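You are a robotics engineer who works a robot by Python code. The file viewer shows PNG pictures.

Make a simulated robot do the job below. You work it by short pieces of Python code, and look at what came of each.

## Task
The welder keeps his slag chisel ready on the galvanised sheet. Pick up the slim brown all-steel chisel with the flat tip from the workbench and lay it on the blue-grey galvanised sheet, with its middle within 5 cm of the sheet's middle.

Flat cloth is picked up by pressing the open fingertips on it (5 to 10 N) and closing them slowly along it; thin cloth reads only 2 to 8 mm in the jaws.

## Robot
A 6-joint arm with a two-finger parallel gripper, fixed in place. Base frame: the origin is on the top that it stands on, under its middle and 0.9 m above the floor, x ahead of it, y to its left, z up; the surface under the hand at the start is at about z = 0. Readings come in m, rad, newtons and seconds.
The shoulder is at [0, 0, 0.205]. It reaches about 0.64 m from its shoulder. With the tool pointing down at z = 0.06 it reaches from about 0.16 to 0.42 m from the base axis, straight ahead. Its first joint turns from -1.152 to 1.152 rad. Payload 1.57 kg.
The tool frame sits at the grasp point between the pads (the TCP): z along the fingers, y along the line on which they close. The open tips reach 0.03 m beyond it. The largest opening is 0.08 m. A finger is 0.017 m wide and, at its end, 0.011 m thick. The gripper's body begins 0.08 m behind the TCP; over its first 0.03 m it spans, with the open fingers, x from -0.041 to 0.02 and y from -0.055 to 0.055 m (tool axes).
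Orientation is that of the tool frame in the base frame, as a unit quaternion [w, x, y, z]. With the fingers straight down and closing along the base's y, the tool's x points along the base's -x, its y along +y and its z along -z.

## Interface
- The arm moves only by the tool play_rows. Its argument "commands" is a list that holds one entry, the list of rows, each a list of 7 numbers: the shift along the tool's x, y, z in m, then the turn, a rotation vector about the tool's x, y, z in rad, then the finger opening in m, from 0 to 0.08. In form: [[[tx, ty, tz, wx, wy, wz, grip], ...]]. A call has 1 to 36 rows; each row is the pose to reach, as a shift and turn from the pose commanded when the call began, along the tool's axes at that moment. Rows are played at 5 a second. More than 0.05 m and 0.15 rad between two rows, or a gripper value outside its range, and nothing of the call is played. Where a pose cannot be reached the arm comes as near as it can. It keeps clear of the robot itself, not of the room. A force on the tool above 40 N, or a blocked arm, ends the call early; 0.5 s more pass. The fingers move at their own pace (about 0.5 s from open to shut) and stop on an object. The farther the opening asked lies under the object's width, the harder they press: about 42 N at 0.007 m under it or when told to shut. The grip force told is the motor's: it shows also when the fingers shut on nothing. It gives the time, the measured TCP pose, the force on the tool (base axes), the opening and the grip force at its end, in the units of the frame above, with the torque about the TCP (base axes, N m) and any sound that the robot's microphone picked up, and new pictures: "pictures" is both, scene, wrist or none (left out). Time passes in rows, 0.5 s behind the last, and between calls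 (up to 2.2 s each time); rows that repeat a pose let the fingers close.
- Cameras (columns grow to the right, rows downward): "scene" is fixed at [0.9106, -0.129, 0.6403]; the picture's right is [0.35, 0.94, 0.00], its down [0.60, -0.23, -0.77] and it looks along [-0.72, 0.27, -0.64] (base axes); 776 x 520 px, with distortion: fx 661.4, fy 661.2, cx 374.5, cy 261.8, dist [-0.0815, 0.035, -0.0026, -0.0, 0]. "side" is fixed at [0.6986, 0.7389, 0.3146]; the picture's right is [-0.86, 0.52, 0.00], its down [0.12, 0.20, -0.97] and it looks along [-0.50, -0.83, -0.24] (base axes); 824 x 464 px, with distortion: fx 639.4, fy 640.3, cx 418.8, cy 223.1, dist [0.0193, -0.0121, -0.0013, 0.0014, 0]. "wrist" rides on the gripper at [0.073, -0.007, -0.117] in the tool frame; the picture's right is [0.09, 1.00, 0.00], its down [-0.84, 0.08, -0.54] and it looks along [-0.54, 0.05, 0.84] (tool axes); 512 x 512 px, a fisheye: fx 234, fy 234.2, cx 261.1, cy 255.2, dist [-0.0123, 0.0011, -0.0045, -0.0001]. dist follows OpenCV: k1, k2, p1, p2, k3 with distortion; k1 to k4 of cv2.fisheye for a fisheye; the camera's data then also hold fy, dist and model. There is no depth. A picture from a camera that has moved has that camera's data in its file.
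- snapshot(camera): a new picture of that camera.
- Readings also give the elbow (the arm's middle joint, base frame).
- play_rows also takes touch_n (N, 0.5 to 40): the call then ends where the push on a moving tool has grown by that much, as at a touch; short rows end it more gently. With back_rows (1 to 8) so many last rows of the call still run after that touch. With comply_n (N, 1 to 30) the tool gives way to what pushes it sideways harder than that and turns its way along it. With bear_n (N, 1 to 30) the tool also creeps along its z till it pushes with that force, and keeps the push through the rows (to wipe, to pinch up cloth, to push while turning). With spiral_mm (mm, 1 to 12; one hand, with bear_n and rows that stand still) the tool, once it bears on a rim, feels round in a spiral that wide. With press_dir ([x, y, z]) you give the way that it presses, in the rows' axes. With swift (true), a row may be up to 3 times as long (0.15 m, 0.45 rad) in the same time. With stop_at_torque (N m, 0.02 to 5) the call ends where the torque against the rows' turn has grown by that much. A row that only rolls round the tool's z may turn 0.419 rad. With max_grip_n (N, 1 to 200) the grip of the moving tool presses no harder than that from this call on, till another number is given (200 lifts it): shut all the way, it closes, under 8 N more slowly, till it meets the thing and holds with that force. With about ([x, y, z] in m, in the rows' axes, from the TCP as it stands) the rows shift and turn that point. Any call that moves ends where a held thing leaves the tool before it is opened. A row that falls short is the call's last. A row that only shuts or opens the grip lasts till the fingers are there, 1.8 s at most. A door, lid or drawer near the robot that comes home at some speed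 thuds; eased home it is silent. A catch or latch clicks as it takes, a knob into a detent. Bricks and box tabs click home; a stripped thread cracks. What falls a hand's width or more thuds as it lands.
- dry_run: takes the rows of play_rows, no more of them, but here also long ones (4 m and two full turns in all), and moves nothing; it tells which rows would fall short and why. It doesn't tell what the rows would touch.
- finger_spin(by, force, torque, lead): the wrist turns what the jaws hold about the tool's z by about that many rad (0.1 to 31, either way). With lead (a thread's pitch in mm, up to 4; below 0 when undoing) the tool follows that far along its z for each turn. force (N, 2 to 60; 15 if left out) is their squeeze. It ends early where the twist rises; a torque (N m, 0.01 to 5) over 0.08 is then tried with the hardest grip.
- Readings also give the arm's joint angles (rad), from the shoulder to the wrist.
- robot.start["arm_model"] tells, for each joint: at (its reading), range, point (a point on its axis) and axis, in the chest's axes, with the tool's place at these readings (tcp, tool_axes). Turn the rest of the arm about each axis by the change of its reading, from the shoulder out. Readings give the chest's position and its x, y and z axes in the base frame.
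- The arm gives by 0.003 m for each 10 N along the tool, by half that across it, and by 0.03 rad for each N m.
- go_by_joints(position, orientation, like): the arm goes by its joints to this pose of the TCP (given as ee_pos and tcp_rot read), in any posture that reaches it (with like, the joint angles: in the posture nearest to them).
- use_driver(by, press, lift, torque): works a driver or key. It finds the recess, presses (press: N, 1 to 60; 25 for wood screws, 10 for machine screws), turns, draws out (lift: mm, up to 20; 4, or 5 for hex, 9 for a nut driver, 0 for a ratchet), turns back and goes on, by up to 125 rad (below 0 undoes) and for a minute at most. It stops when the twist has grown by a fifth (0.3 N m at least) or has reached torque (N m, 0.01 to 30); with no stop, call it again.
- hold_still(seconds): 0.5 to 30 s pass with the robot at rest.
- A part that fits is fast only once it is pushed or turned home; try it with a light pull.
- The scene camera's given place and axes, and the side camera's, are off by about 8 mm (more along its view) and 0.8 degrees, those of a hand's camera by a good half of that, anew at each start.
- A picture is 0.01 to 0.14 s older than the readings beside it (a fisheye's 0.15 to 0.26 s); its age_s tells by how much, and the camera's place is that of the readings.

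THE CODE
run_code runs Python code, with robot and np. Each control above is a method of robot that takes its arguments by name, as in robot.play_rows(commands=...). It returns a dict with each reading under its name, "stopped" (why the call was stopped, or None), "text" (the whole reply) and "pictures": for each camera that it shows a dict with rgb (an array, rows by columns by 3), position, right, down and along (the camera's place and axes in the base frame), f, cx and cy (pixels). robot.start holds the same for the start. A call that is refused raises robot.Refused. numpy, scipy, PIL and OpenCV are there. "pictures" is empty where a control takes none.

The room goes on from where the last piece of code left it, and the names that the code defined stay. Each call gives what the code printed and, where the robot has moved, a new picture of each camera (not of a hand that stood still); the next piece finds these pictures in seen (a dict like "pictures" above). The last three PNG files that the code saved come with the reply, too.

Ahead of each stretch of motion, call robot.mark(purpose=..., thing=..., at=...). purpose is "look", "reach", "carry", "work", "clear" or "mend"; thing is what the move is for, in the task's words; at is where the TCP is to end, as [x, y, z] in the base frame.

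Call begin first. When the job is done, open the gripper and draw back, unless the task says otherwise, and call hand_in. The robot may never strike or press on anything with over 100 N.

Request:
begin()

```text
The code runs in /workdir/runs/start0.
clock: 0.0
ee_pos: [0.2715, -0.0632, 0.2173]
tcp_rot: [0.001, -0.001, 1.0, 0.0]
force: [0.7, -0.6, 0.2]
ft_torque: [-0.02, -0.01, -0.01]
opening: 0.0801
gripper_force: 0.1
joint angles: [0.08, 0.269, 0.0, 1.356, 0.0, 1.515, -0.08]
elbow: [0.0849, -0.0079, 0.4166]
chest position: [0.0005, -0.001, 0.2051]
chest axes: [[1.0, 0.0, 0.0], [0.0, 1.0, 0.0], [0.0, 0.0, 1.0]]
at 0 s; pictures: scene, wrist, side
```

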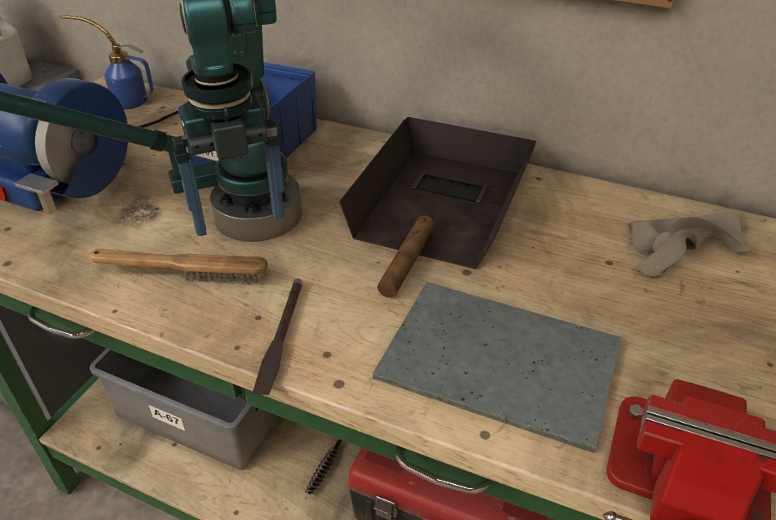

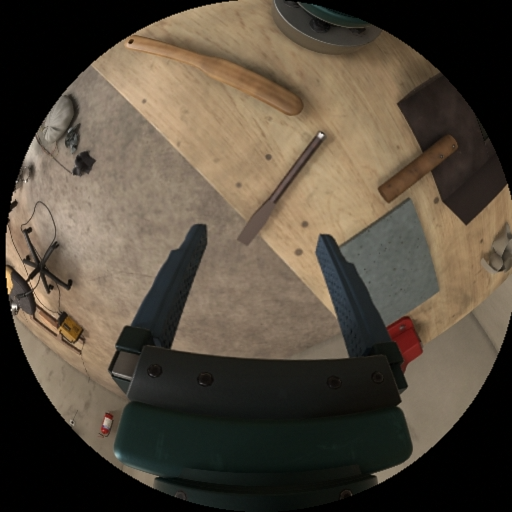

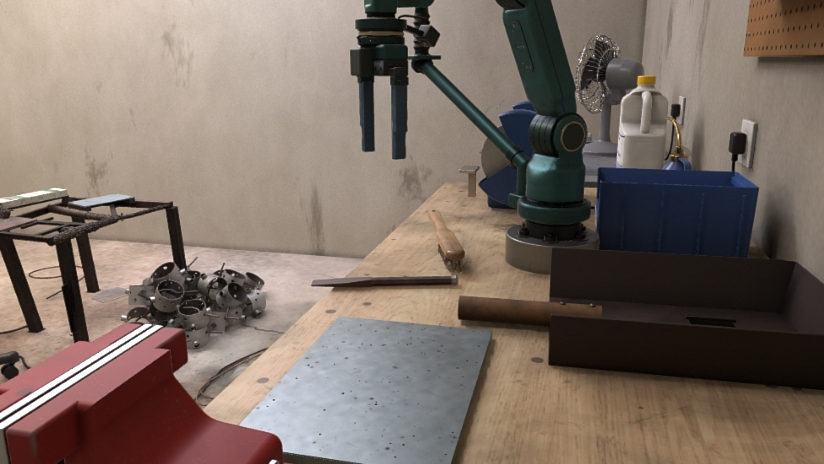

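```python
import cv2
from PIL import Image
S=robot.start
print({k:v for k,v in S.items() if k not in('pictures',)})
for k,p in S['pictures'].items():
    print(k,{a:b for a,b in p.items() if a!='rgb'})
def crop(p,box,s,name):
    im=Image.fromarray(p['rgb']).crop(box); im=im.resize((im.width*s,im.height*s),Image.BICUBIC); im.save(name)
P=S['pictures']
crop(P['scene'],(220,260,360,410),6,'a.png')
crop(P['side'],(290,240,490,320),6,'b.png')
crop(P['wrist'],(220,115,350,260),7,'c.png')
```

```text
{'stopped': None, 'text': 'clock: 0.0\nee_pos: [0.2715, -0.0632, 0.2173]\ntcp_rot: [0.001, -0.001, 1.0, 0.0]\nforce: [0.7, -0.6, 0.2]\nft_torque: [-0.02, -0.01, -0.01]\nopening: 0.0801\ngripper_force: 0.1\njoint angles: [0.08, 0.269, 0.0, 1.356, 0.0, 1.515, -0.08]\nelbow: [0.0849, -0.0079, 0.4166]\nchest position: [0.0005, -0.001, 0.2051]\nchest axes: [[1.0, 0.0, 0.0], [0.0, 1.0, 0.0], [0.0, 0.0, 1.0]]', 'clock': 0.0, 'ee_pos': [0.2715, -0.0632, 0.2173], 'tcp_rot': [0.001, -0.001, 1.0, 0.0], 'force': [0.7, -0.6, 0.2], 'ft_torque': [-0.02, -0.01, -0.01], 'opening': 0.0801, 'gripper_force': 0.1, 'joint angles': [0.08, 0.269, 0.0, 1.356, 0.0, 1.515, -0.08], 'elbow': [0.0849, -0.0079, 0.4166], 'chest position': [0.0005, -0.001, 0.2051], 'chest axes': [[1.0, 0.0, 0.0], [0.0, 1.0, 0.0], [0.0, 0.0, 1.0]], 'arm_model': {'at': [0.07994, 0.26948, 0.0, 1.3563, -0.00017, 1.51564, -0.07959], 'range': [[-1.11701, 1.11701], [-1.46608, 2.05949], [0.0, 0.0], [0.03491, 2.56563], [-2.86234, 2.86234], [-2.00713, 2.00713], [-3.00197, 3.00197]], 'point': [[0.0, 0.0, -0.105], [0.0, 0.0, 0.0], [0.0181, -0.0014, 0.0656], [0.0828, -0.0066, 0.2124], [0.1456, -0.0117, 0.2324], [0.2731, -0.0624, 0.2252], [0.2731, -0.0624, 0.1662]], 'axis': [[0.0, 0.0, -1.0], [0.0799, 0.9968, 0.0], [0.0, 0.0, 0.0], [0.0799, 0.9968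, 0.0], [0.9953, -0.0797, -0.055], [0.0799, 0.9968, -0.0002], [0.0001, -0.0002, -1.0]], 'slides': [False, False, False, False, False, False, False], 'tcp': [0.2731, -0.0625, 0.0112], 'tool_axes': [[-1.0, 0.0003, -0.0001], [0.0003, 1.0, -0.0002], [0.0001, -0.0002, -1.0]]}}
scene {'position': array([ 0.9106, -0.129 ,  0.6403]), 'right': array([0.352, 0.936, 0.   ]), 'down': array([ 0.5995, -0.2254, -0.768 ]), 'along': array([-0.7189,  0.2703, -0.6404]), 'f': 661.4, 'cx': 374.5, 'cy': 261.8, 'fy': 661.2, 'dist': array([-0.0815,  0.035 , -0.0026, -0.    ,  0.    ]), 'model': 'radial', 'age_s': 0.081}
wrist {'position': array([ 0.2009, -0.0685,  0.3349]), 'right': array([-8.98e-02,  9.96e-01, -4.00e-04]), 'down': array([0.8367, 0.0756, 0.5425]), 'along': array([ 0.5404,  0.0484, -0.84  ]), 'f': 234.0, 'cx': 261.1, 'cy': 255.2, 'fy': 234.2, 'dist': array([-0.0123,  0.0011, -0.0045, -0.0001]), 'model': 'fisheye', 'age_s': 0.202}
side {'position': array([0.6986, 0.7389, 0.3146]), 'right': array([-0.8553,  0.5182,  0.    ]), 'down': array([ 0.1228,  0.2027, -0.9715]), 'along': array([-0.5034, -0.8309, -0.237 ]), 'f': 639.4, 'cx': 418.8, 'cy': 223.1, 'fy': 640.3, 'dist': array([ 0.0193, -0.0121, -0.0013,  0.0014,  0.    ]), 'model': 'radial', 'age_s': 0.095}
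at 0 s; pictures: a.png, b.png, c.png
```

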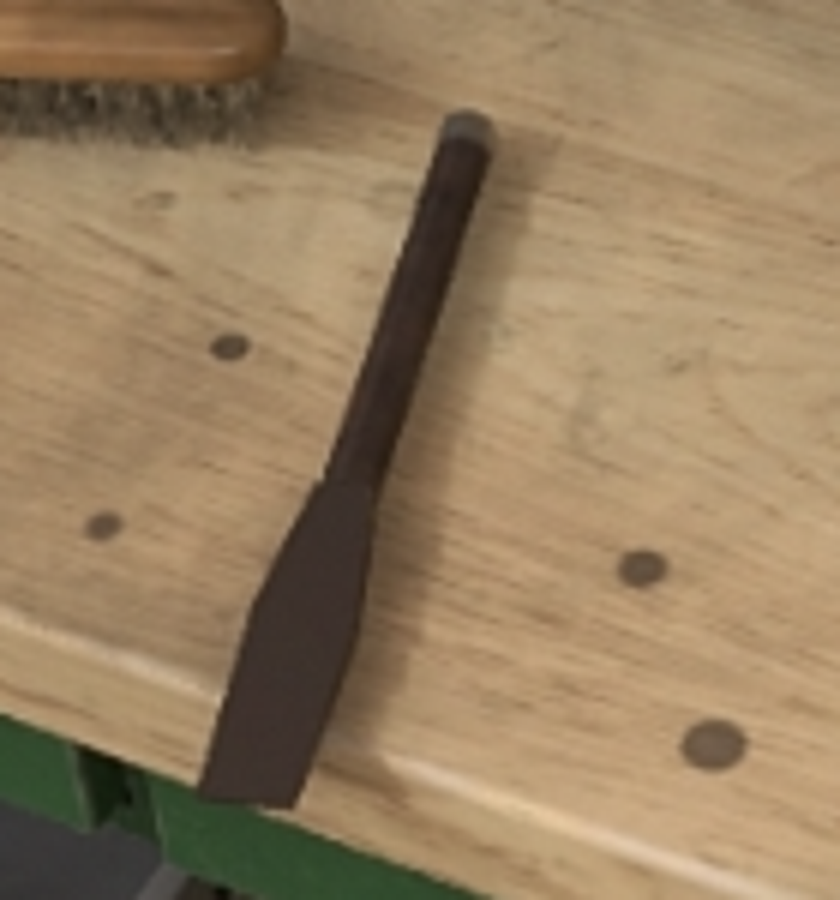

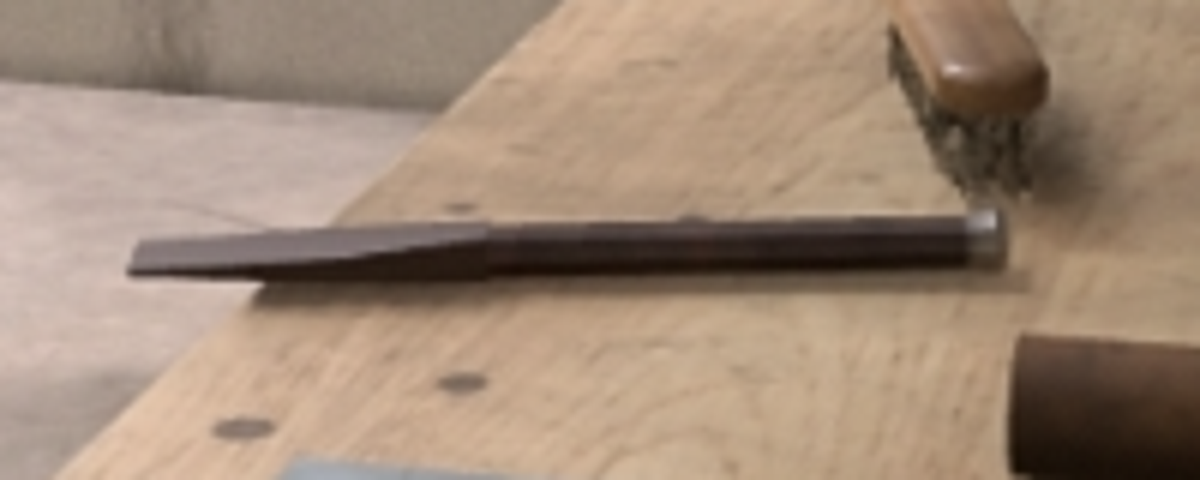

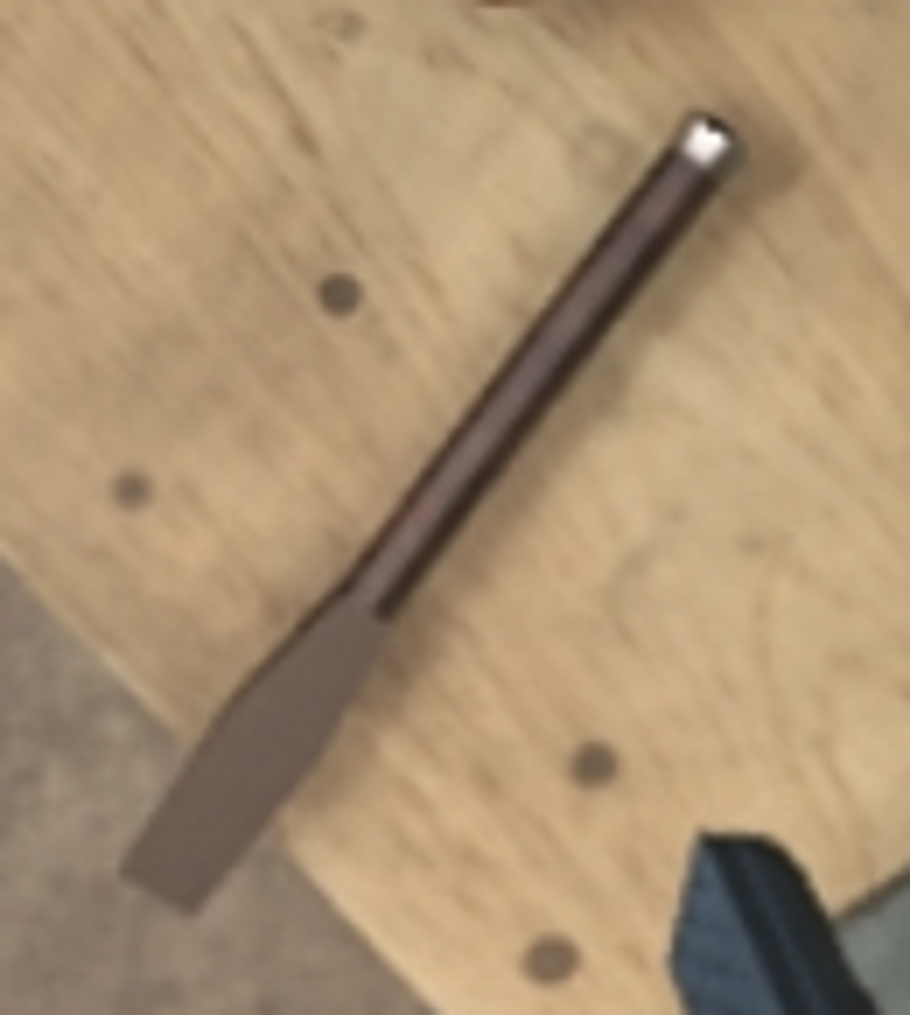

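```python
def K(p): return np.array([[p['f'],0,p['cx']],[0,p['fy'],p['cy']],[0,0,1.]])
def ray(p,uv):
    pts=np.array([[uv]],float)
    if p['model']=='fisheye': n=cv2.fisheye.undistortPoints(pts,K(p),np.array(p['dist'],float))[0,0]
    else: n=cv2.undistortPoints(pts,K(p),np.array(p['dist'],float))[0,0]
    d=n[0]*p['right']+n[1]*p['down']+p['along']; return np.array(p['position']),d/np.linalg.norm(d)
def onz(p,uv,z=0):
    o,d=ray(p,uv); return o+d*(z-o[2])/d[2]
def proj(p,X):
    X=np.atleast_2d(X)-p['position']; c=np.stack([X@p['right'],X@p['down'],X@p['along']],1)
    if p['model']=='fisheye': u=cv2.fisheye.projectPoints(c[None],np.zeros(3),np.zeros(3),K(p),np.array(p['dist'],float))[0]
    else: u=cv2.projectPoints(c,np.zeros(3),np.zeros(3),K(p),np.array(p['dist'],float))[0]
    return u.reshape(-1,2)
def tri(rs):
    A=np.zeros((3,3));b=np.zeros(3)
    for o,d in rs:
        M=np.eye(3)-np.outer(d,d);A+=M;b+=M@o
    X=np.linalg.solve(A,b); return X,[round(float(np.linalg.norm(np.cross(X-o,d))),4) for o,d in rs]
np.set_printoptions(precision=4,suppress=True)
sc=lambda x,y:(220+(x+.5)/6-.5,260+(y+.5)/6-.5)
sd=lambda x,y:(290+(x+.5)/6-.5,240+(y+.5)/6-.5)
wr=lambda x,y:(220+(x+.5)/7-.5,115+(y+.5)/7-.5)
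pts={'head':(sc(467,132),sd(985,240),wr(710,147)),
'neck':(sc(350,487),sd(487,232),wr(367,605)),
'tipA':(sc(198,795),sd(137,241),wr(120,874)),
'tipB':(sc(295,806),sd(127,273),wr(192,916)),
'k1':(sc(229,347),sd(692,217),wr(339,293)),
'k2':(sc(103,526),sd(461,207),wr(131,489)),
'k3':(sc(642,568),sd(462,382),wr(594,764)),
'k4':(sc(714,745),sd(244,428),wr(550,959))}
for n,(a,b,c) in pts.items():
    X,e=tri([ray(P['scene'],a),ray(P['side'],b),ray(P['wrist'],c)])
    print(n,X,e,'| z0',onz(P['scene'],a),onz(P['side'],b),onz(P['wrist'],c))
crop(P['scene'],(360,270,640,460),4,'a.png')
crop(P['side'],(220,300,520,464),4,'b.png')
crop(P['wrist'],(320,180,460,340),7,'c.png')
```

```text
head [0.2072 0.0158 0.0153] [0.0031, 0.0054, 0.0038] | z0 [0.1945 0.0199 0.    ] [ 0.1728 -0.0261  0.    ] [0.2099 0.0166 0.    ]
neck [ 0.3112 -0.0404  0.0186] [0.005, 0.0051, 0.0027] | z0 [ 0.2999 -0.0362  0.    ] [ 0.2782 -0.0973  0.    ] [ 0.3181 -0.0416  0.    ]
tipA [ 0.3802 -0.0891  0.015 ] [0.0046, 0.0046, 0.0018] | z0 [ 0.3735 -0.0872  0.    ] [ 0.3575 -0.1369  0.    ] [ 0.3893 -0.0918  0.    ]
tipB [ 0.3898 -0.0718  0.0143] [0.0042, 0.0043, 0.0024] | z0 [ 0.3831 -0.0691  0.    ] [ 0.369  -0.1152  0.    ] [ 0.3992 -0.0743  0.    ]
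k1 [ 0.2485 -0.0527  0.0078] [0.0049, 0.0057, 0.0022] | z0 [ 0.2473 -0.0514  0.    ] [ 0.2273 -0.0806  0.    ] [ 0.2507 -0.0544  0.    ]
k2 [ 0.2932 -0.0912  0.0076] [0.0049, 0.0053, 0.002] | z0 [ 0.2925 -0.0901  0.    ] [ 0.2748 -0.1189  0.    ] [ 0.2962 -0.0937  0.    ]
k3 [0.3463 0.0149 0.0066] [0.0038, 0.0049, 0.0027] | z0 [0.3454 0.0171 0.    ] [ 0.3318 -0.0048  0.    ] [0.3507 0.0142 0.    ]
k4 [0.3982 0.0138 0.0063] [0.0038, 0.0047, 0.0028] | z0 [0.3976 0.0162 0.    ] [ 0.3859 -0.0044  0.    ] [0.4034 0.0129 0.    ]
at 0 s; pictures: a.png, b.png, c.png
```

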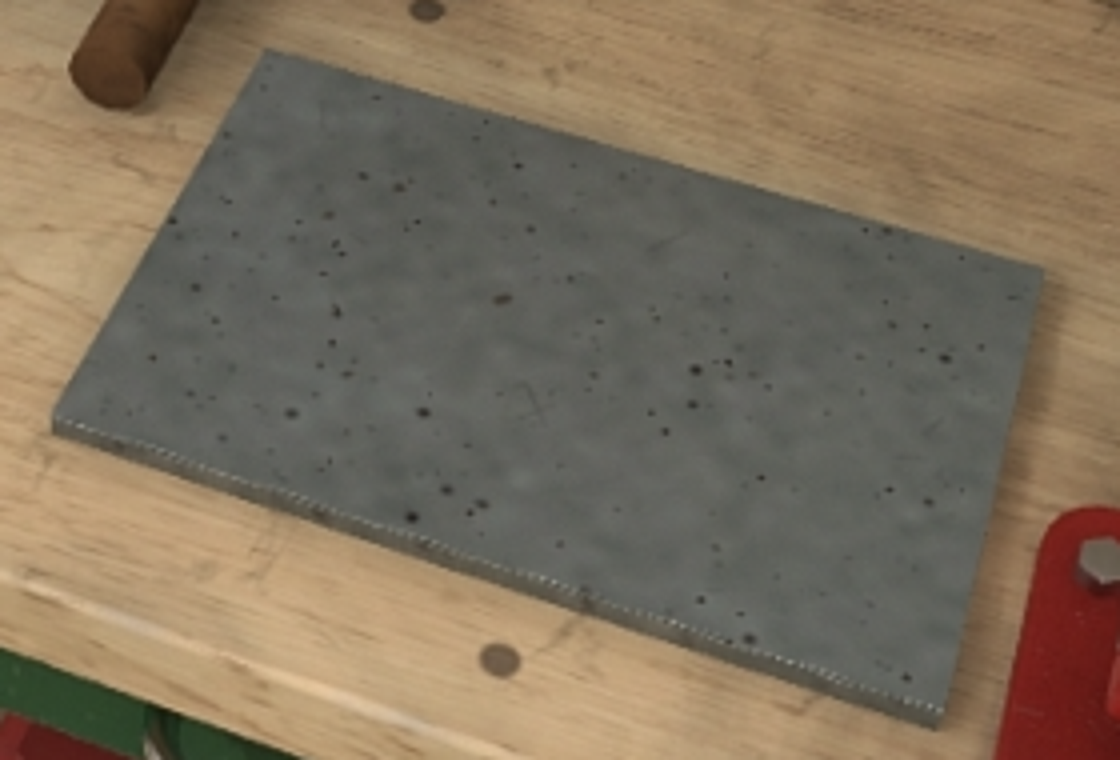

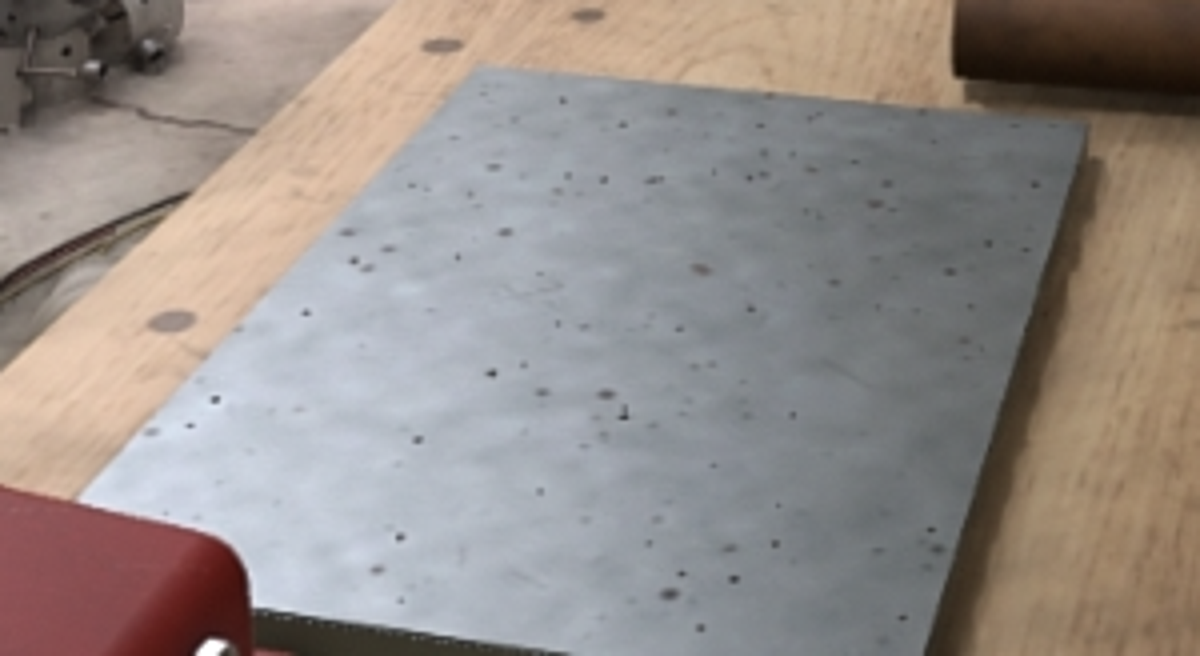

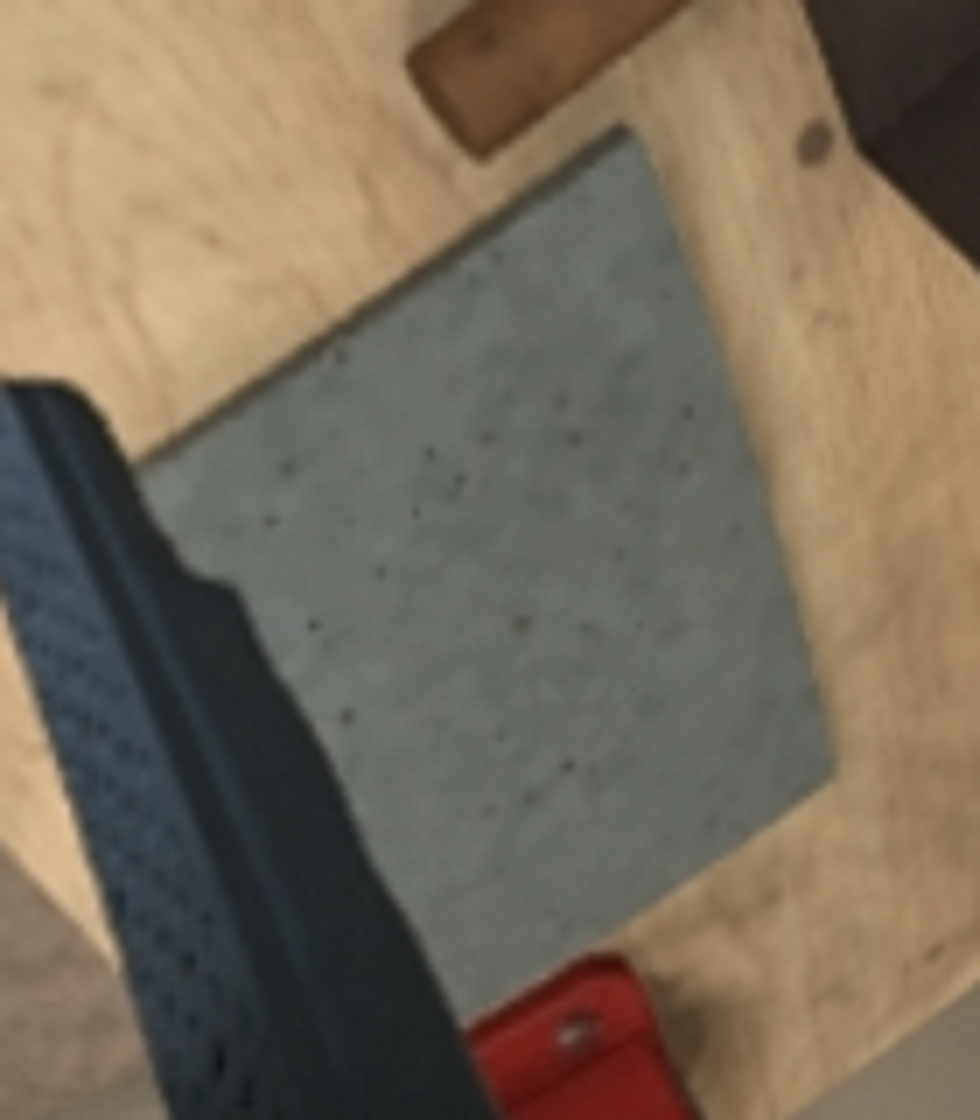

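```python
crop(P['scene'],(165,130,315,250),7,'a.png')
crop(P['side'],(340,60,430,170),8,'b.png')
crop(P['wrist'],(120,200,400,380),4,'c.png')
from scipy.spatial.transform import Rotation as Rot
def Rq(q): return Rot.from_quat([q[1],q[2],q[3],q[0]])
R0=Rq(S['tcp_rot']);p0=np.array(S['ee_pos'])
for y in(-.04,.04):
  for x in(-.0085,.0085):
    X=p0+R0.apply([x,y,.03]);print(x,y,X,{k:proj(P[k],X)[0] for k in P})
```

```text
-0.0085 -0.04 [ 0.2801 -0.1032  0.1873] {'scene': array([201.1205, 230.2211]), 'wrist': array([203.5727, 232.5219]), 'side': array([365.456 , 156.0536])}
0.0085 -0.04 [ 0.2631 -0.1032  0.1873] {'scene': array([198.7455, 221.9675]), 'wrist': array([202.9671, 210.766 ]), 'side': array([375.7243, 155.2707])}
-0.0085 0.04 [ 0.28   -0.0232  0.1873] {'scene': array([269.4026, 215.5822]), 'wrist': array([312.9109, 240.9453]), 'side': array([391.834 , 162.8402])}
0.0085 0.04 [ 0.263  -0.0232  0.1873] {'scene': array([266.0025, 207.7621]), 'wrist': array([317.4636, 219.9781]), 'side': array([402.6182, 161.9295])}
at 0 s; pictures: a.png, b.png, c.png
```

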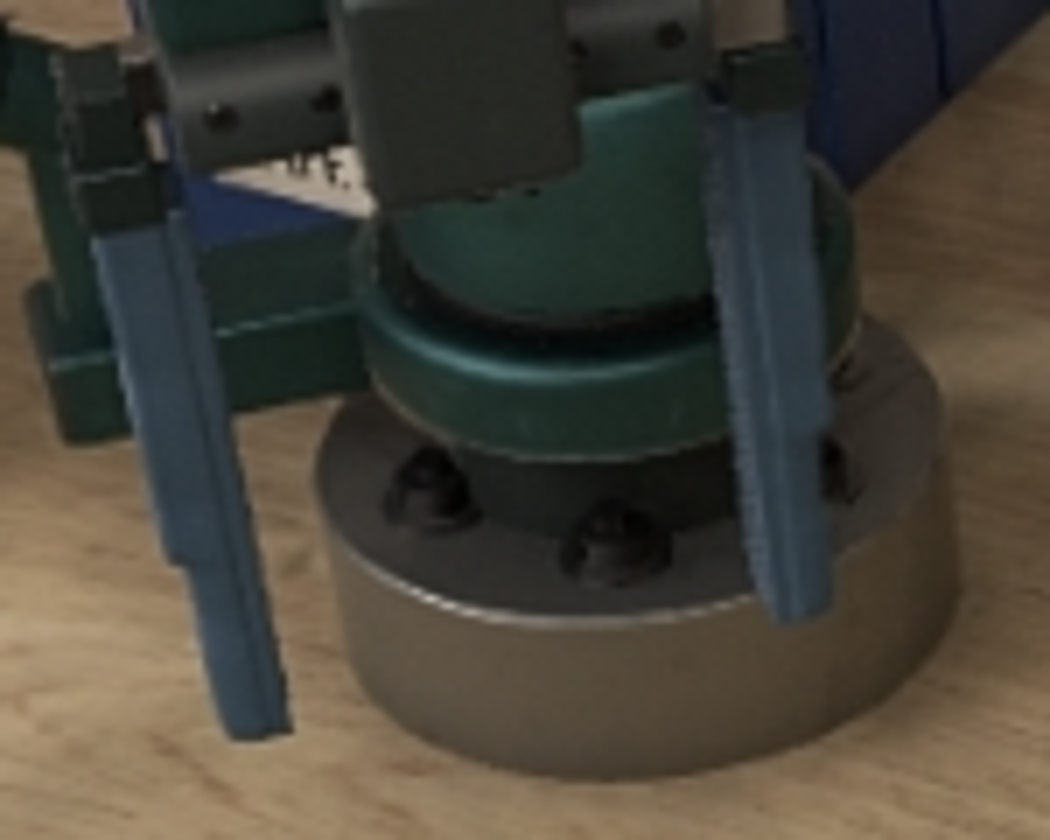

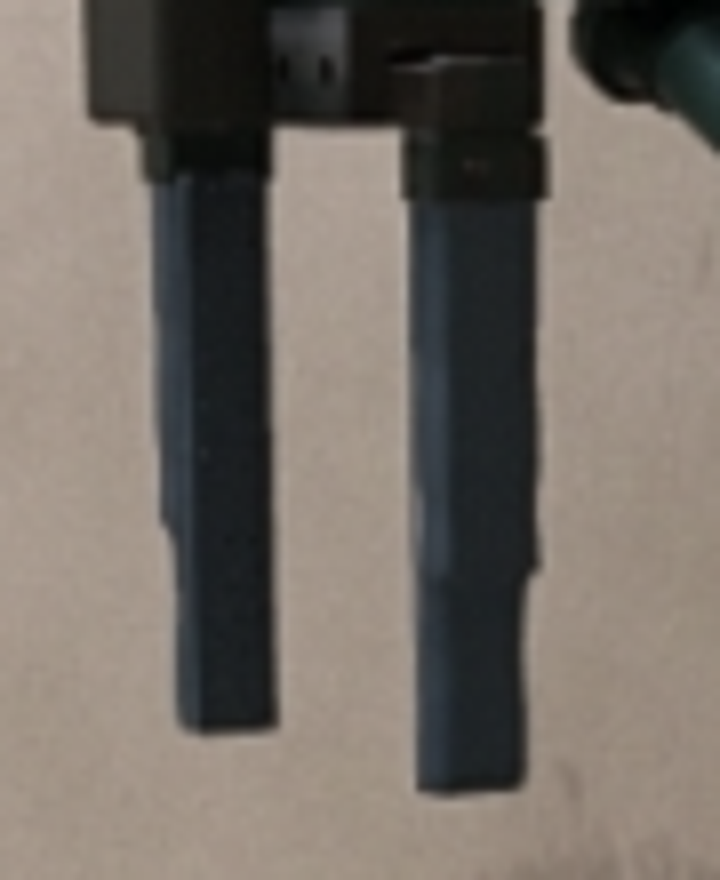

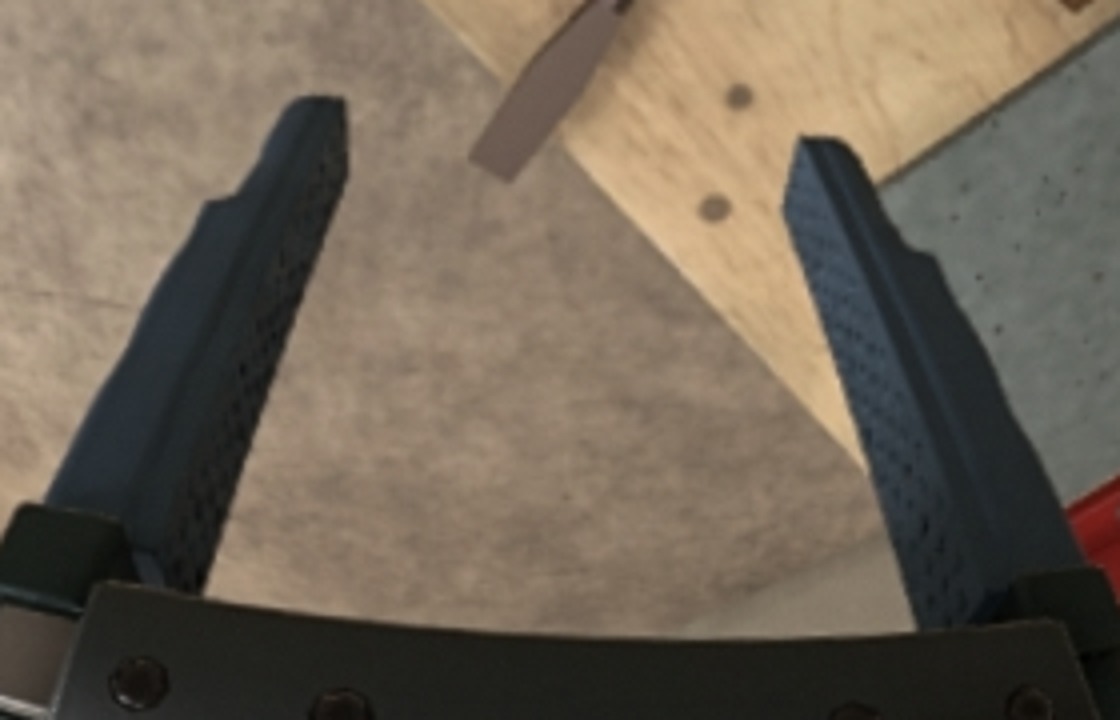

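```python
from scipy.optimize import least_squares
def mk(x0,y0,s): return lambda x,y:(x0+(x+.5)/s-.5,y0+(y+.5)/s-.5)
sc2=mk(360,270,4);sd2=mk(220,300,4);wr2=mk(320,180,7)
sc3=mk(165,130,7);sd3=mk(340,60,8);wr3=mk(120,200,4)
obs=[]
for n,t in pts.items():
    for c,u in zip(('scene','side','wrist'),t): obs.append((n,c,P[c],u))
more={'cA':(sc2(266,48),sd2(1088,124),wr2(628,135)),
'cB':(sc2(53,414),sd2(476,67),None),
'cC':(sc2(944,710),None,None),
'cD':(sc2(1045,268),None,wr2(836,775)),
's1':(sc2(502,300),sd2(701,269),wr2(520,624)),
's2':(sc2(695,370),sd2(606,394),wr2(568,766)),
's3':(sc2(423,412),sd2(505,232),wr2(347,716)),
's4':(sc2(945,358),sd2(669,594),None),
's5':(sc2(412,517),sd2(347,232),None),
'k5':(sc2(500,660),sd2(172,321),None),
'k6':(sc2(427,9),None,wr2(815,143))}
for n,t in more.items():
    for c,u in zip(('scene','side','wrist'),t):
        if u: obs.append((n,c,P[c],u))
pt0=np.array([0.2728,-0.0625,0.2170])
fo=[] # finger points in tool frame
w=.0078
fo+=[('wrist',P['wrist'],pt0,R0,[w,-.04,.03],wr3(344,98)),('wrist',P['wrist'],pt0,R0,[-w,-.04,.03],wr3(349,172)),
('wrist',P['wrist'],pt0,R0,[w,.04,.03],wr3(803,137)),('wrist',P['wrist'],pt0,R0,[-w,.04,.03],wr3(783,208)),
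('scene',P['scene'],pt0,R0,[-w,-.04,.03],sc3(293,732)),('scene',P['scene'],pt0,R0,[-w,.04,.03],sc3(776,624)),
('side',P['side'],pt0,R0,[-w,-.04,.03],sd3(200,734)),('side',P['side'],pt0,R0,[w,-.04,.03],sd3(279,728)),('side',P['side'],pt0,R0,[-w,.04,.03],sd3(417,790))]
cams=['scene','side','wrist']
def corr(p,v):
    q=dict(p);M=np.stack([p['right'],p['down'],p['along']],1)
    q['position']=p['position']+M@v[:3];M2=M@Rot.from_rotvec(v[3:]).as_matrix()
    q['right'],q['down'],q['along']=M2.T;return q
def BA(obs,fo):
    names=sorted({o[0] for o in obs})
    X0=[onz(*[(o[2],o[3]) for o in obs if o[0]==n][0],0.005) for n in names]
    def res(x):
        V=dict(zip(cams,x[:18].reshape(3,6)));zb,zs=x[18:20];X=dict(zip(names,x[20:].reshape(-1,3)));r=[]
        for c in cams:
            k=.55 if c=='wrist' else 1
            r+=list(V[c]/(k*np.array([.005,.005,.008,.009,.009,.009])))
        for n,c,p,u in obs: r+=list((proj(corr(p,V[c]),X[n])[0]-u)/(1 if n in('head','neck') else .5))
        for c,p,t,R,f,u in fo: r+=list((proj(corr(p,V[c]),t+R.apply(f))[0]-u)/1.2)
        for n in names:
            if n[0]=='k': r.append((X[n][2]-zb)/.0003)
            if n[0] in 'sc': r.append((X[n][2]-zs)/.0003)
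        r.append(zb/.002)
        return np.array(r)
    s=least_squares(res,np.r_[np.zeros(19),.005,np.ravel(X0)])
    x=s.x;return dict(zip(cams,x[:18].reshape(3,6))),x[18:20],dict(zip(names,x[20:].reshape(-1,3))),s
V,zz,X,s=BA(obs,fo)
print(V,zz,s.cost,len(s.fun));
for n in X: print(n,X[n])
print(np.round(s.fun,1))
tip=(X['tipA']+X['tipB'])/2;print(tip,np.linalg.norm(tip-X['head']),(tip+X['head'])/2, np.degrees(np.arctan2(*(tip-X['head'])[1::-1])))
C=np.mean([X[k] for k in('cA','cB','cC','cD')],0);print(C,X['cB']-X['cA'],X['cD']-X['cA'],np.linalg.norm(X['cB']-X['cA']),np.linalg.norm(X['cD']-X['cA']))
```

```text
{'scene': array([-0.002 , -0.0021,  0.0002,  0.0006, -0.0049,  0.0048]), 'side': array([-0.002 , -0.0017,  0.0074, -0.0097,  0.0015,  0.0016]), 'wrist': array([-0.0019, -0.006 , -0.0028,  0.0074,  0.003 , -0.0014])} [0.001  0.0105] 14.218057081677903 150
cA [0.2659 0.1852 0.0103]
cB [0.3997 0.0539 0.0105]
cC [0.5927 0.2495 0.0105]
cD [0.4595 0.3815 0.0104]
head [0.2001 0.0121 0.0097]
k1 [ 0.2415 -0.0568  0.0011]
k2 [ 0.2866 -0.0956  0.001 ]
k3 [0.3403 0.0117 0.001 ]
k4 [0.3925 0.0108 0.001 ]
k5 [0.5256 0.145  0.001 ]
k6 [0.2575 0.2553 0.001 ]
neck [ 0.305  -0.044   0.0127]
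s1 [0.4065 0.2069 0.0105]
s2 [0.4558 0.2499 0.0105]
s3 [0.4403 0.1616 0.0105]
s4 [0.481  0.327  0.0105]
s5 [0.476  0.1401 0.0105]
tipA [ 0.3744 -0.093   0.0088]
tipB [ 0.384  -0.0754  0.0083]
[-0.4 -0.4  0.   0.1 -0.5  0.5 -0.4 -0.3  0.9 -1.1  0.2  0.2 -0.7 -2.2
 -0.6  1.5  0.6 -0.3  0.   0.8  0.1 -0.6  0.3 -0.3 -0.6 -0.2  0.2  0.4
  0.3  0.5  0.2 -0.3 -0.   0.3 -0.4  0.1 -0.2  0.2  0.1 -0.2  0.3 -0.
  0.2 -0.1  0.1  0.9 -0.5 -0.1  0.2 -0.1 -0.1  0.3 -0.3 -0.1  0.  -0.
  0.1  0.1 -0.1  0.1 -0.2 -0.2 -0.1 -0.1  0.2  0.3 -0.4  0.3 -0.7 -0.4
  2.  -0.2  0.1  0.4  0.3 -0.4  0.   0.  -0.  -0.2 -0.1  0.2 -0.  -0.1
 -0.1  0.1 -0.  -0.   0.2 -0.1 -0.   0.  -0.4 -0.5  0.1  0.3  0.1  0.
 -0.2 -0.4  0.   0.2  0.1 -0.  -0.1  0.2  0.1  0.2  0.1 -0.3 -0.2 -0.1
  0.1 -0.3 -0.3  0.1  1.  -0.2  0.3  0.4 -1.2 -0.7 -0.7 -0.1  0.3 -0.4
 -0.4 -0.1  0.4 -0.4  0.1 -0.4  0.1 -0.5 -0.4 -0.   0.  -0.1  0.3  0.1
  0.  -0.2 -0.2 -0.1  0.   0.1  0.2  0.1  0.2  0.5]
[ 0.3792 -0.0842  0.0086] 0.2033831613859892 [ 0.2897 -0.0361  0.0091] -28.281218261821103
[0.4295 0.2175 0.0104] [ 0.1338 -0.1313  0.0001] [0.1936 0.1963 0.0001] 0.1874767014484484 0.2757003798911665
at 0 s; pictures: none, as the robot has not moved
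```

```python
from scipy.spatial.transform import Slerp
Rd=Rot.from_matrix(np.diag([-1.,1,-1]))
def ori(h,a): return Rot.from_euler('z',h,degrees=True)*Rot.from_euler('y',-a,degrees=True)*Rd
cmd=[np.array([0.2728,-0.0625,0.2168]),Rd]
def rows_of(poses):
    p,R=cmd
    return [[*map(float,R.inv().apply(q-p)),*map(float,(R.inv()*Q).as_rotvec()),float(g)] for q,Q,g in poses]
u=(tip-X['head']);u[2]=0;u/=np.linalg.norm(u);h0=np.degrees(np.arctan2(u[1],u[0]))
G=X['head']+u*0.092;G[2]=0.0038
for a in(12,15,17,20):
    Rg=ori(h0,a);pg=G-Rg.apply([0,0,.03])
    for h1 in(35,45):
        Rp=ori(h1,a);u1=np.array([np.cos(np.radians(h1)),np.sin(np.radians(h1)),0])
        Gp=C-u1*.008;Gp[2]=.0138;pp=Gp-Rp.apply([0,0,.03])
        r=robot.dry_run(commands=[rows_of([(pg+[0,0,.05],Rg,.04),(pg,Rg,.04),(pg+[0,0,.08],Rg,.04),(pp+[0,0,.05],Rp,.04),(pp,Rp,.04)])])
        print(a,h1,pg,pp,r['text'])
print('shield handle',tri([ray(corr(P['scene'],V['scene']),(387,289)),ray(corr(P['side'],V['side']),(459,307))]))
print('vise jaw',tri([ray(corr(P['scene'],V['scene']),(646,412)),ray(corr(P['side'],V['side']),(152,325))]))
```

```text
12 35 [ 0.2757 -0.0285  0.0331] [0.4178 0.2094 0.0431] would fall short: row 4 (row 4: the arm is stretched; short by 0.013 m and 0.052 rad; no clear posture reaches the last pose from here; it does with the tool turned by [0.262, -0.052, 0.035] rad about the base axes)
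12 45 [ 0.2757 -0.0285  0.0331] [0.4194 0.2075 0.0431] would fall short: row 4 (row 4: the arm is stretched; short by 0.014 m and 0.07 rad; no clear posture reaches the last pose from here; it does with the tool turned by [0.192, -0.192, 0.0] rad about the base axes)
15 35 [ 0.2743 -0.0278  0.0328] [0.4165 0.2085 0.0428] every row is in reach
15 45 [ 0.2743 -0.0278  0.0328] [0.4183 0.2064 0.0428] every row is in reach
17 35 [ 0.2734 -0.0273  0.0325] [0.4157 0.2079 0.0425] every row is in reach
17 45 [ 0.2734 -0.0273  0.0325] [0.4176 0.2057 0.0425] every row is in reach
20 35 [ 0.2721 -0.0266  0.032 ] [0.4145 0.2071 0.042 ] every row is in reach
20 45 [ 0.2721 -0.0266  0.032 ] [0.4165 0.2046 0.042 ] every row is in reach
shield handle (array([0.2689, 0.1238, 0.019 ]), [0.0001, 0.0001])
vise jaw (array([0.6351, 0.2499, 0.1245]), [0.0009, 0.0009])
at 0 s; pictures: scene, wrist, side
```

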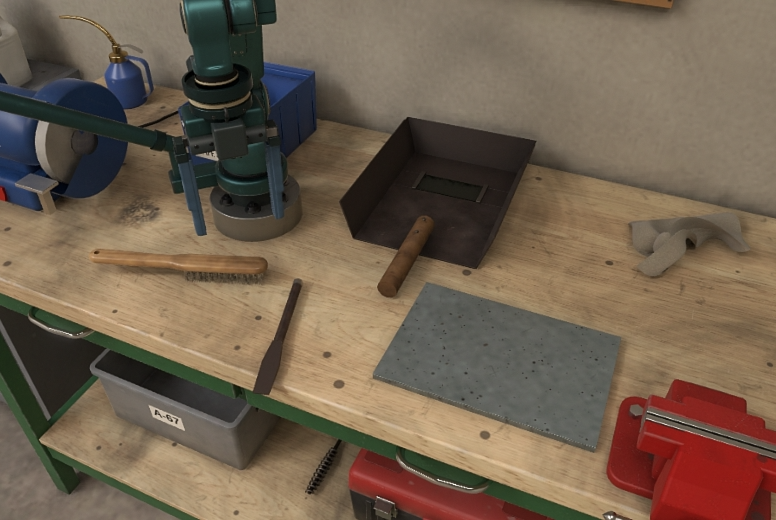

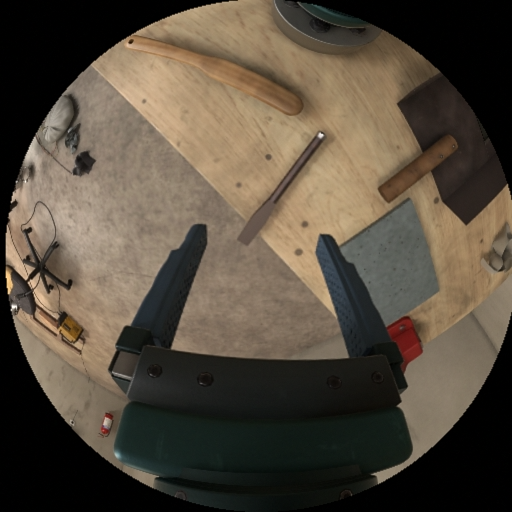

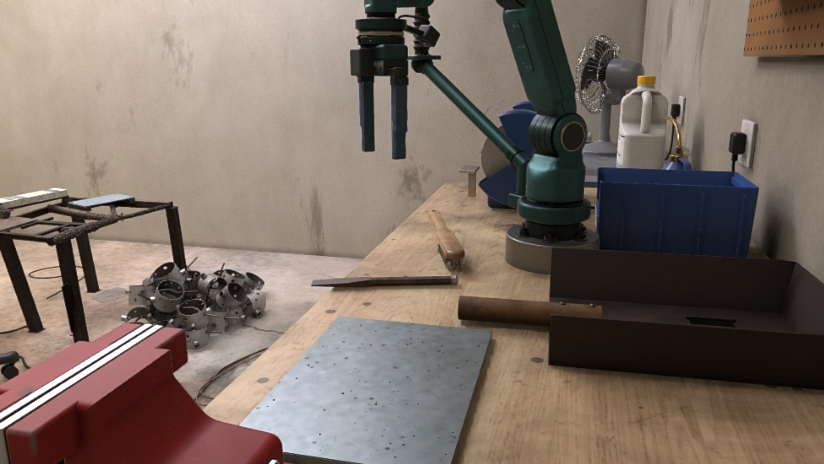

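```python
def play(poses,**k):
    r=robot.play_rows(commands=[rows_of(poses)],**k)
    if r['stopped'] is None: cmd[0],cmd[1]=np.array(poses[-1][0]),poses[-1][1]
    print(r['text']);return r
ss=lambda t:t*t*(3-2*t)
def line(p1,R1,g0,g1,n):
    p,R=cmd;sl=Slerp([0,1],Rot.concatenate([R,R1]))
    return [(p+(p1-p)*ss(i/n),sl(ss(i/n)),g0+(g1-g0)*ss(i/n)) for i in range(1,n+1)]
LEAN=17
Rg=ori(h0,LEAN);pg=G-Rg.apply([0,0,.03])
robot.mark(purpose='reach',thing='slim brown all-steel chisel',at=[float(v) for v in pg])
r1=play(line(pg+[0,0,.035],Rg,.08,.04,10))
```

```text
clock: 2.8
ee_pos: [0.2731, -0.0256, 0.0666]
tcp_rot: [0.143, 0.242, 0.959, -0.035]
force: [0.1, -0.3, 0.8]
ft_torque: [0.01, 0.0, 0.01]
opening: 0.0411
gripper_force: 0.2
joint angles: [-0.166, 0.265, 0.0, 2.374, -0.602, 0.318, 1.218]
elbow: [0.0814, 0.0131, 0.4177]
joints allow a turn about the tool's z of: [1.745, -4.189]
chest position: [0.0005, -0.001, 0.2051]
chest axes: [[1.0, 0.0, 0.0], [0.0, 1.0, 0.0], [0.0, 0.0, 1.0]]
at 3 s; pictures: scene, wrist, side
```

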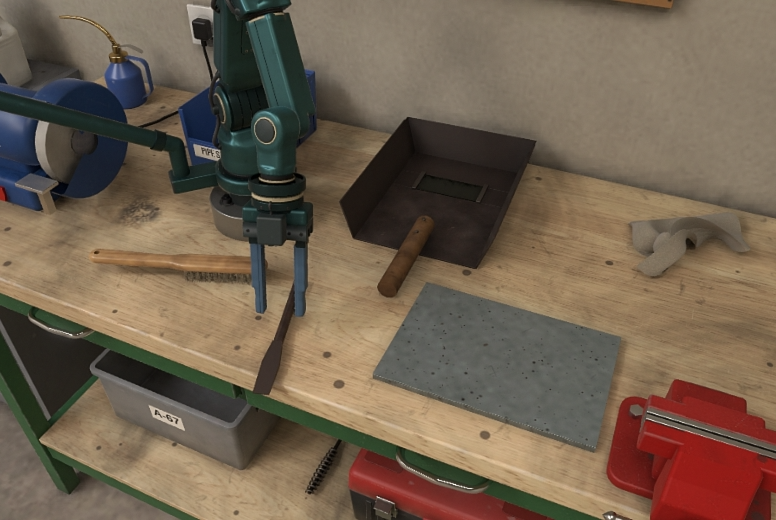

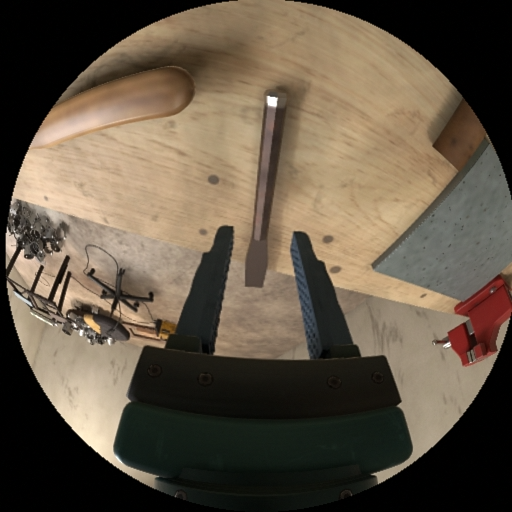

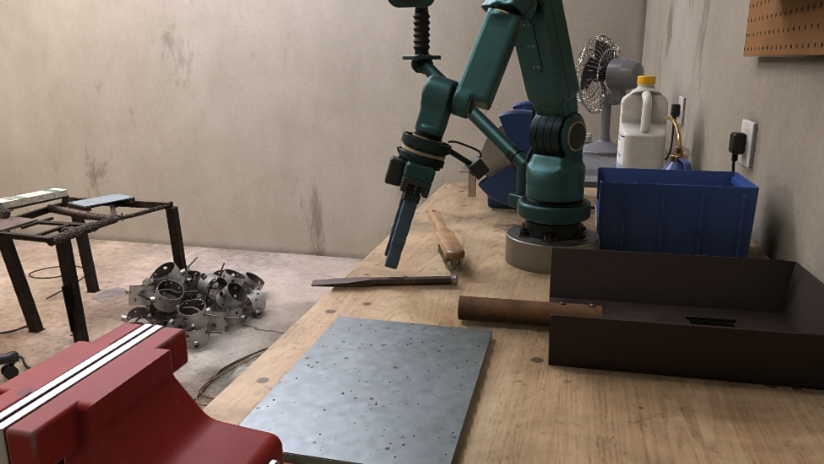

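```python
from PIL import ImageDraw
P1=dict(seen)
def over(p,c,box,s,name,Xs):
    q=corr(p,V[c]);im=Image.fromarray(p['rgb']).crop(box); im=im.resize((im.width*s,im.height*s),Image.BICUBIC);d=ImageDraw.Draw(im)
    for Y,col in Xs:
        a,b=(proj(q,Y)[0]-box[:2]+.5)*s-.5;d.ellipse([a-3,b-3,a+3,b+3],outline=col,width=2)
    im.save(name)
Xs=[(X[n],'red') for n in X]+[(np.r_[G[:2],.007],'lime')]+[(cmd[0]+cmd[1].apply([x,y,.03]),'yellow') for x in(-w,w) for y in(-.0205,.0205)]
over(P1['wrist'],'wrist',(180,75,390,300),5,'c.png',Xs)
over(P1['scene'],'scene',(220,260,360,410),6,'a.png',Xs)
over(P1['side'],'side',(290,210,490,320),6,'b.png',Xs)
print(cmd[0],P1['wrist']['position'],cmd[1].inv().apply(P1['wrist']['position']-cmd[0]),R0.inv().apply(P['wrist']['position']-pt0))
```

```text
[ 0.2734 -0.0273  0.0675] [0.1789 0.0165 0.1578] [ 0.0731 -0.0062 -0.1168] [ 0.0717 -0.0059 -0.118 ]
at 3 s; pictures: c.png, a.png, b.png
```

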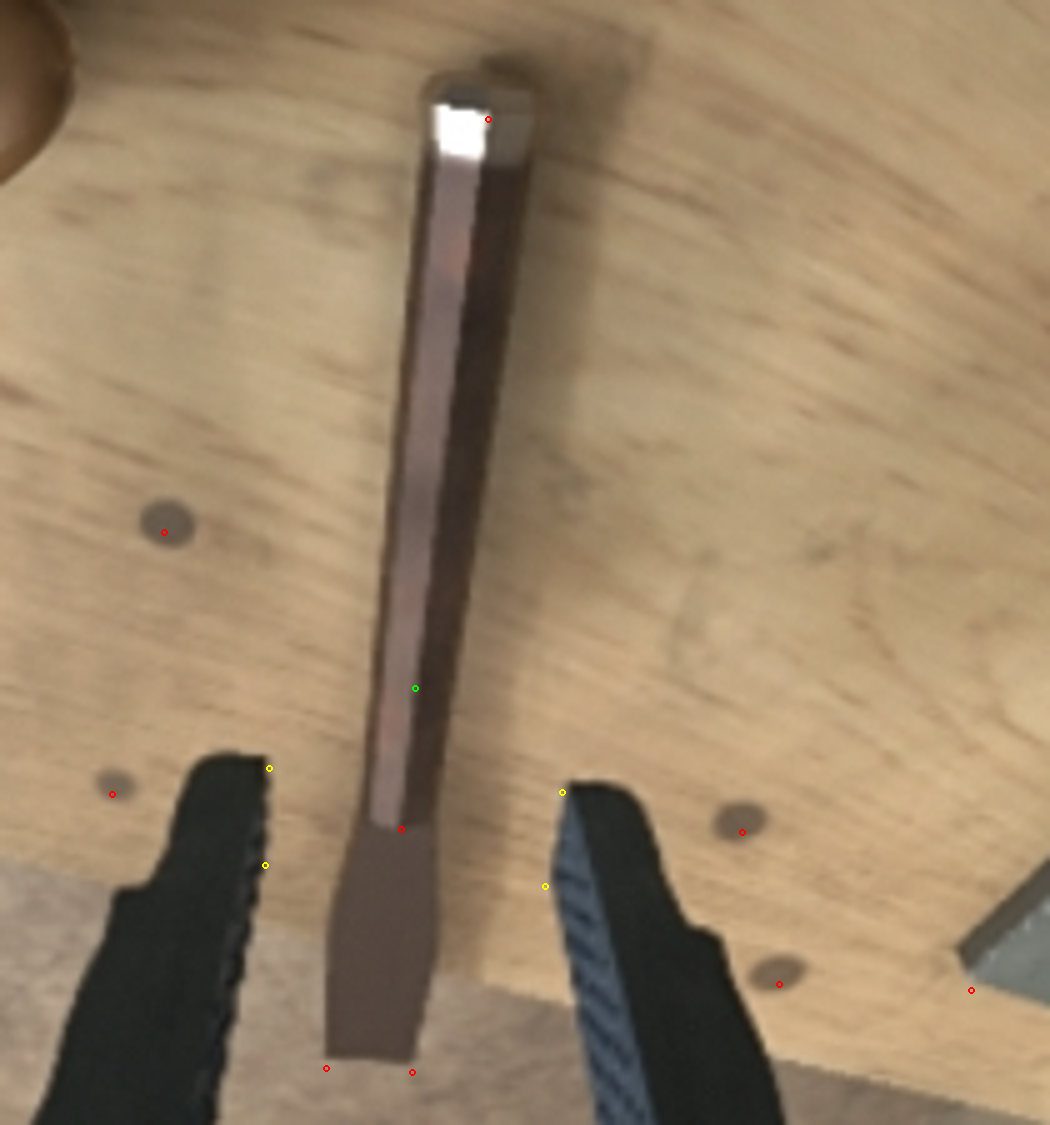

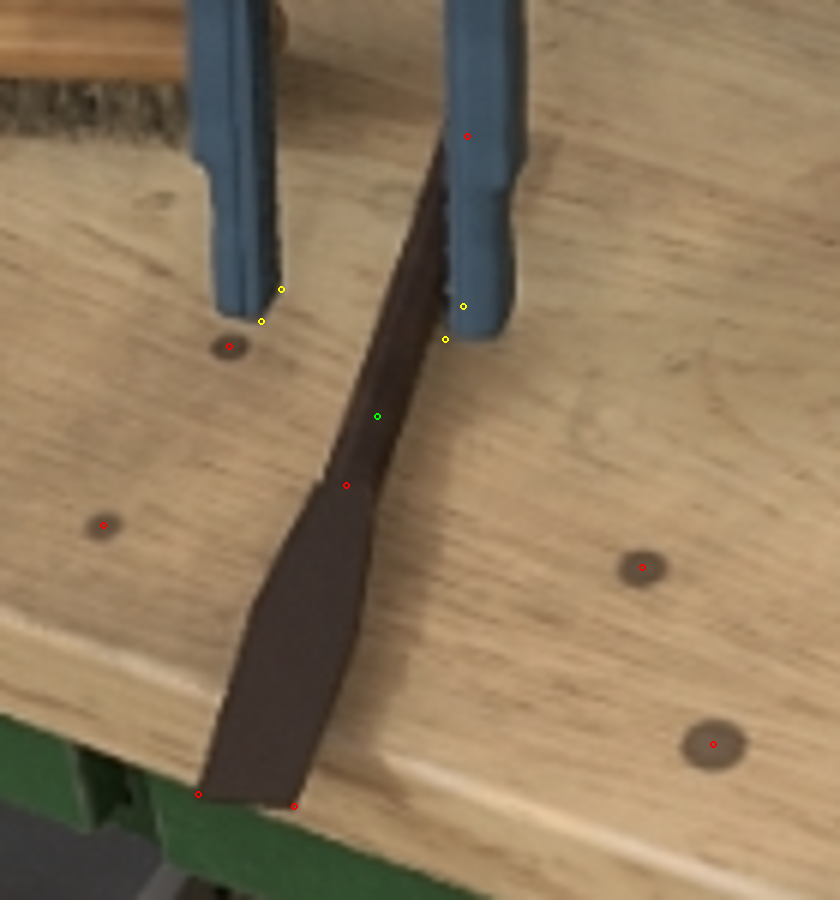

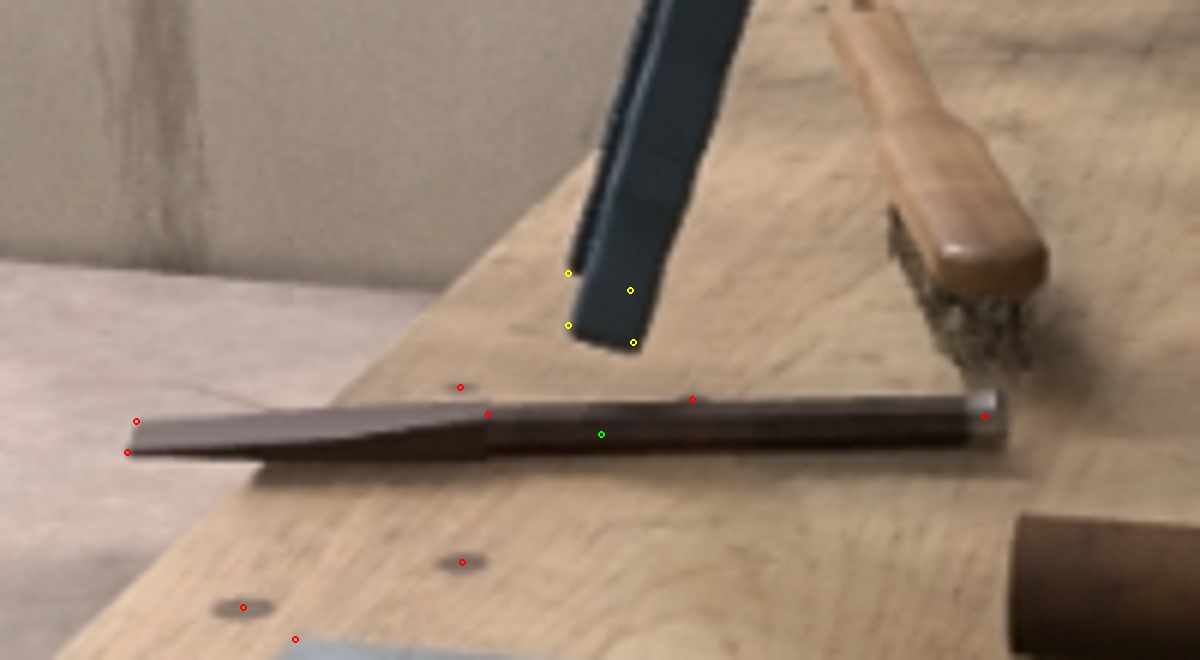

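```python
pg2=pg+np.array([0,0,.0005])+Rg.apply([0,-.0007,0])
robot.mark(purpose='reach',thing='slim brown all-steel chisel',at=[float(v) for v in pg2])
pa=cmd[0].copy()
r2=play([(pa+(pg2-pa)*t,Rg,g) for t,g in zip((.14,.28,.42,.56,.7,.83,.94,1),(.04,.037,.034,.031,.031,.031,.031,.031))],touch_n=4)
```

```text
clock: 5.0
ee_pos: [0.2728, -0.0287, 0.0319]
tcp_rot: [0.143, 0.243, 0.959, -0.034]
force: [-0.3, -0.1, -0.7]
ft_torque: [0.02, 0.01, 0.03]
opening: 0.0312
gripper_force: 0.1
joint angles: [-0.01, 0.379, 0.0, 2.499, -1.55, 0.14, 2.039]
elbow: [0.106, 0.0018, 0.4067]
joints allow a turn about the tool's z of: [1.047, -5.061]
chest position: [0.0005, -0.001, 0.2051]
chest axes: [[1.0, 0.0, 0.0], [0.0, 1.0, 0.0], [0.0, 0.0, 1.0]]
at 5 s; pictures: scene, wrist, side
```

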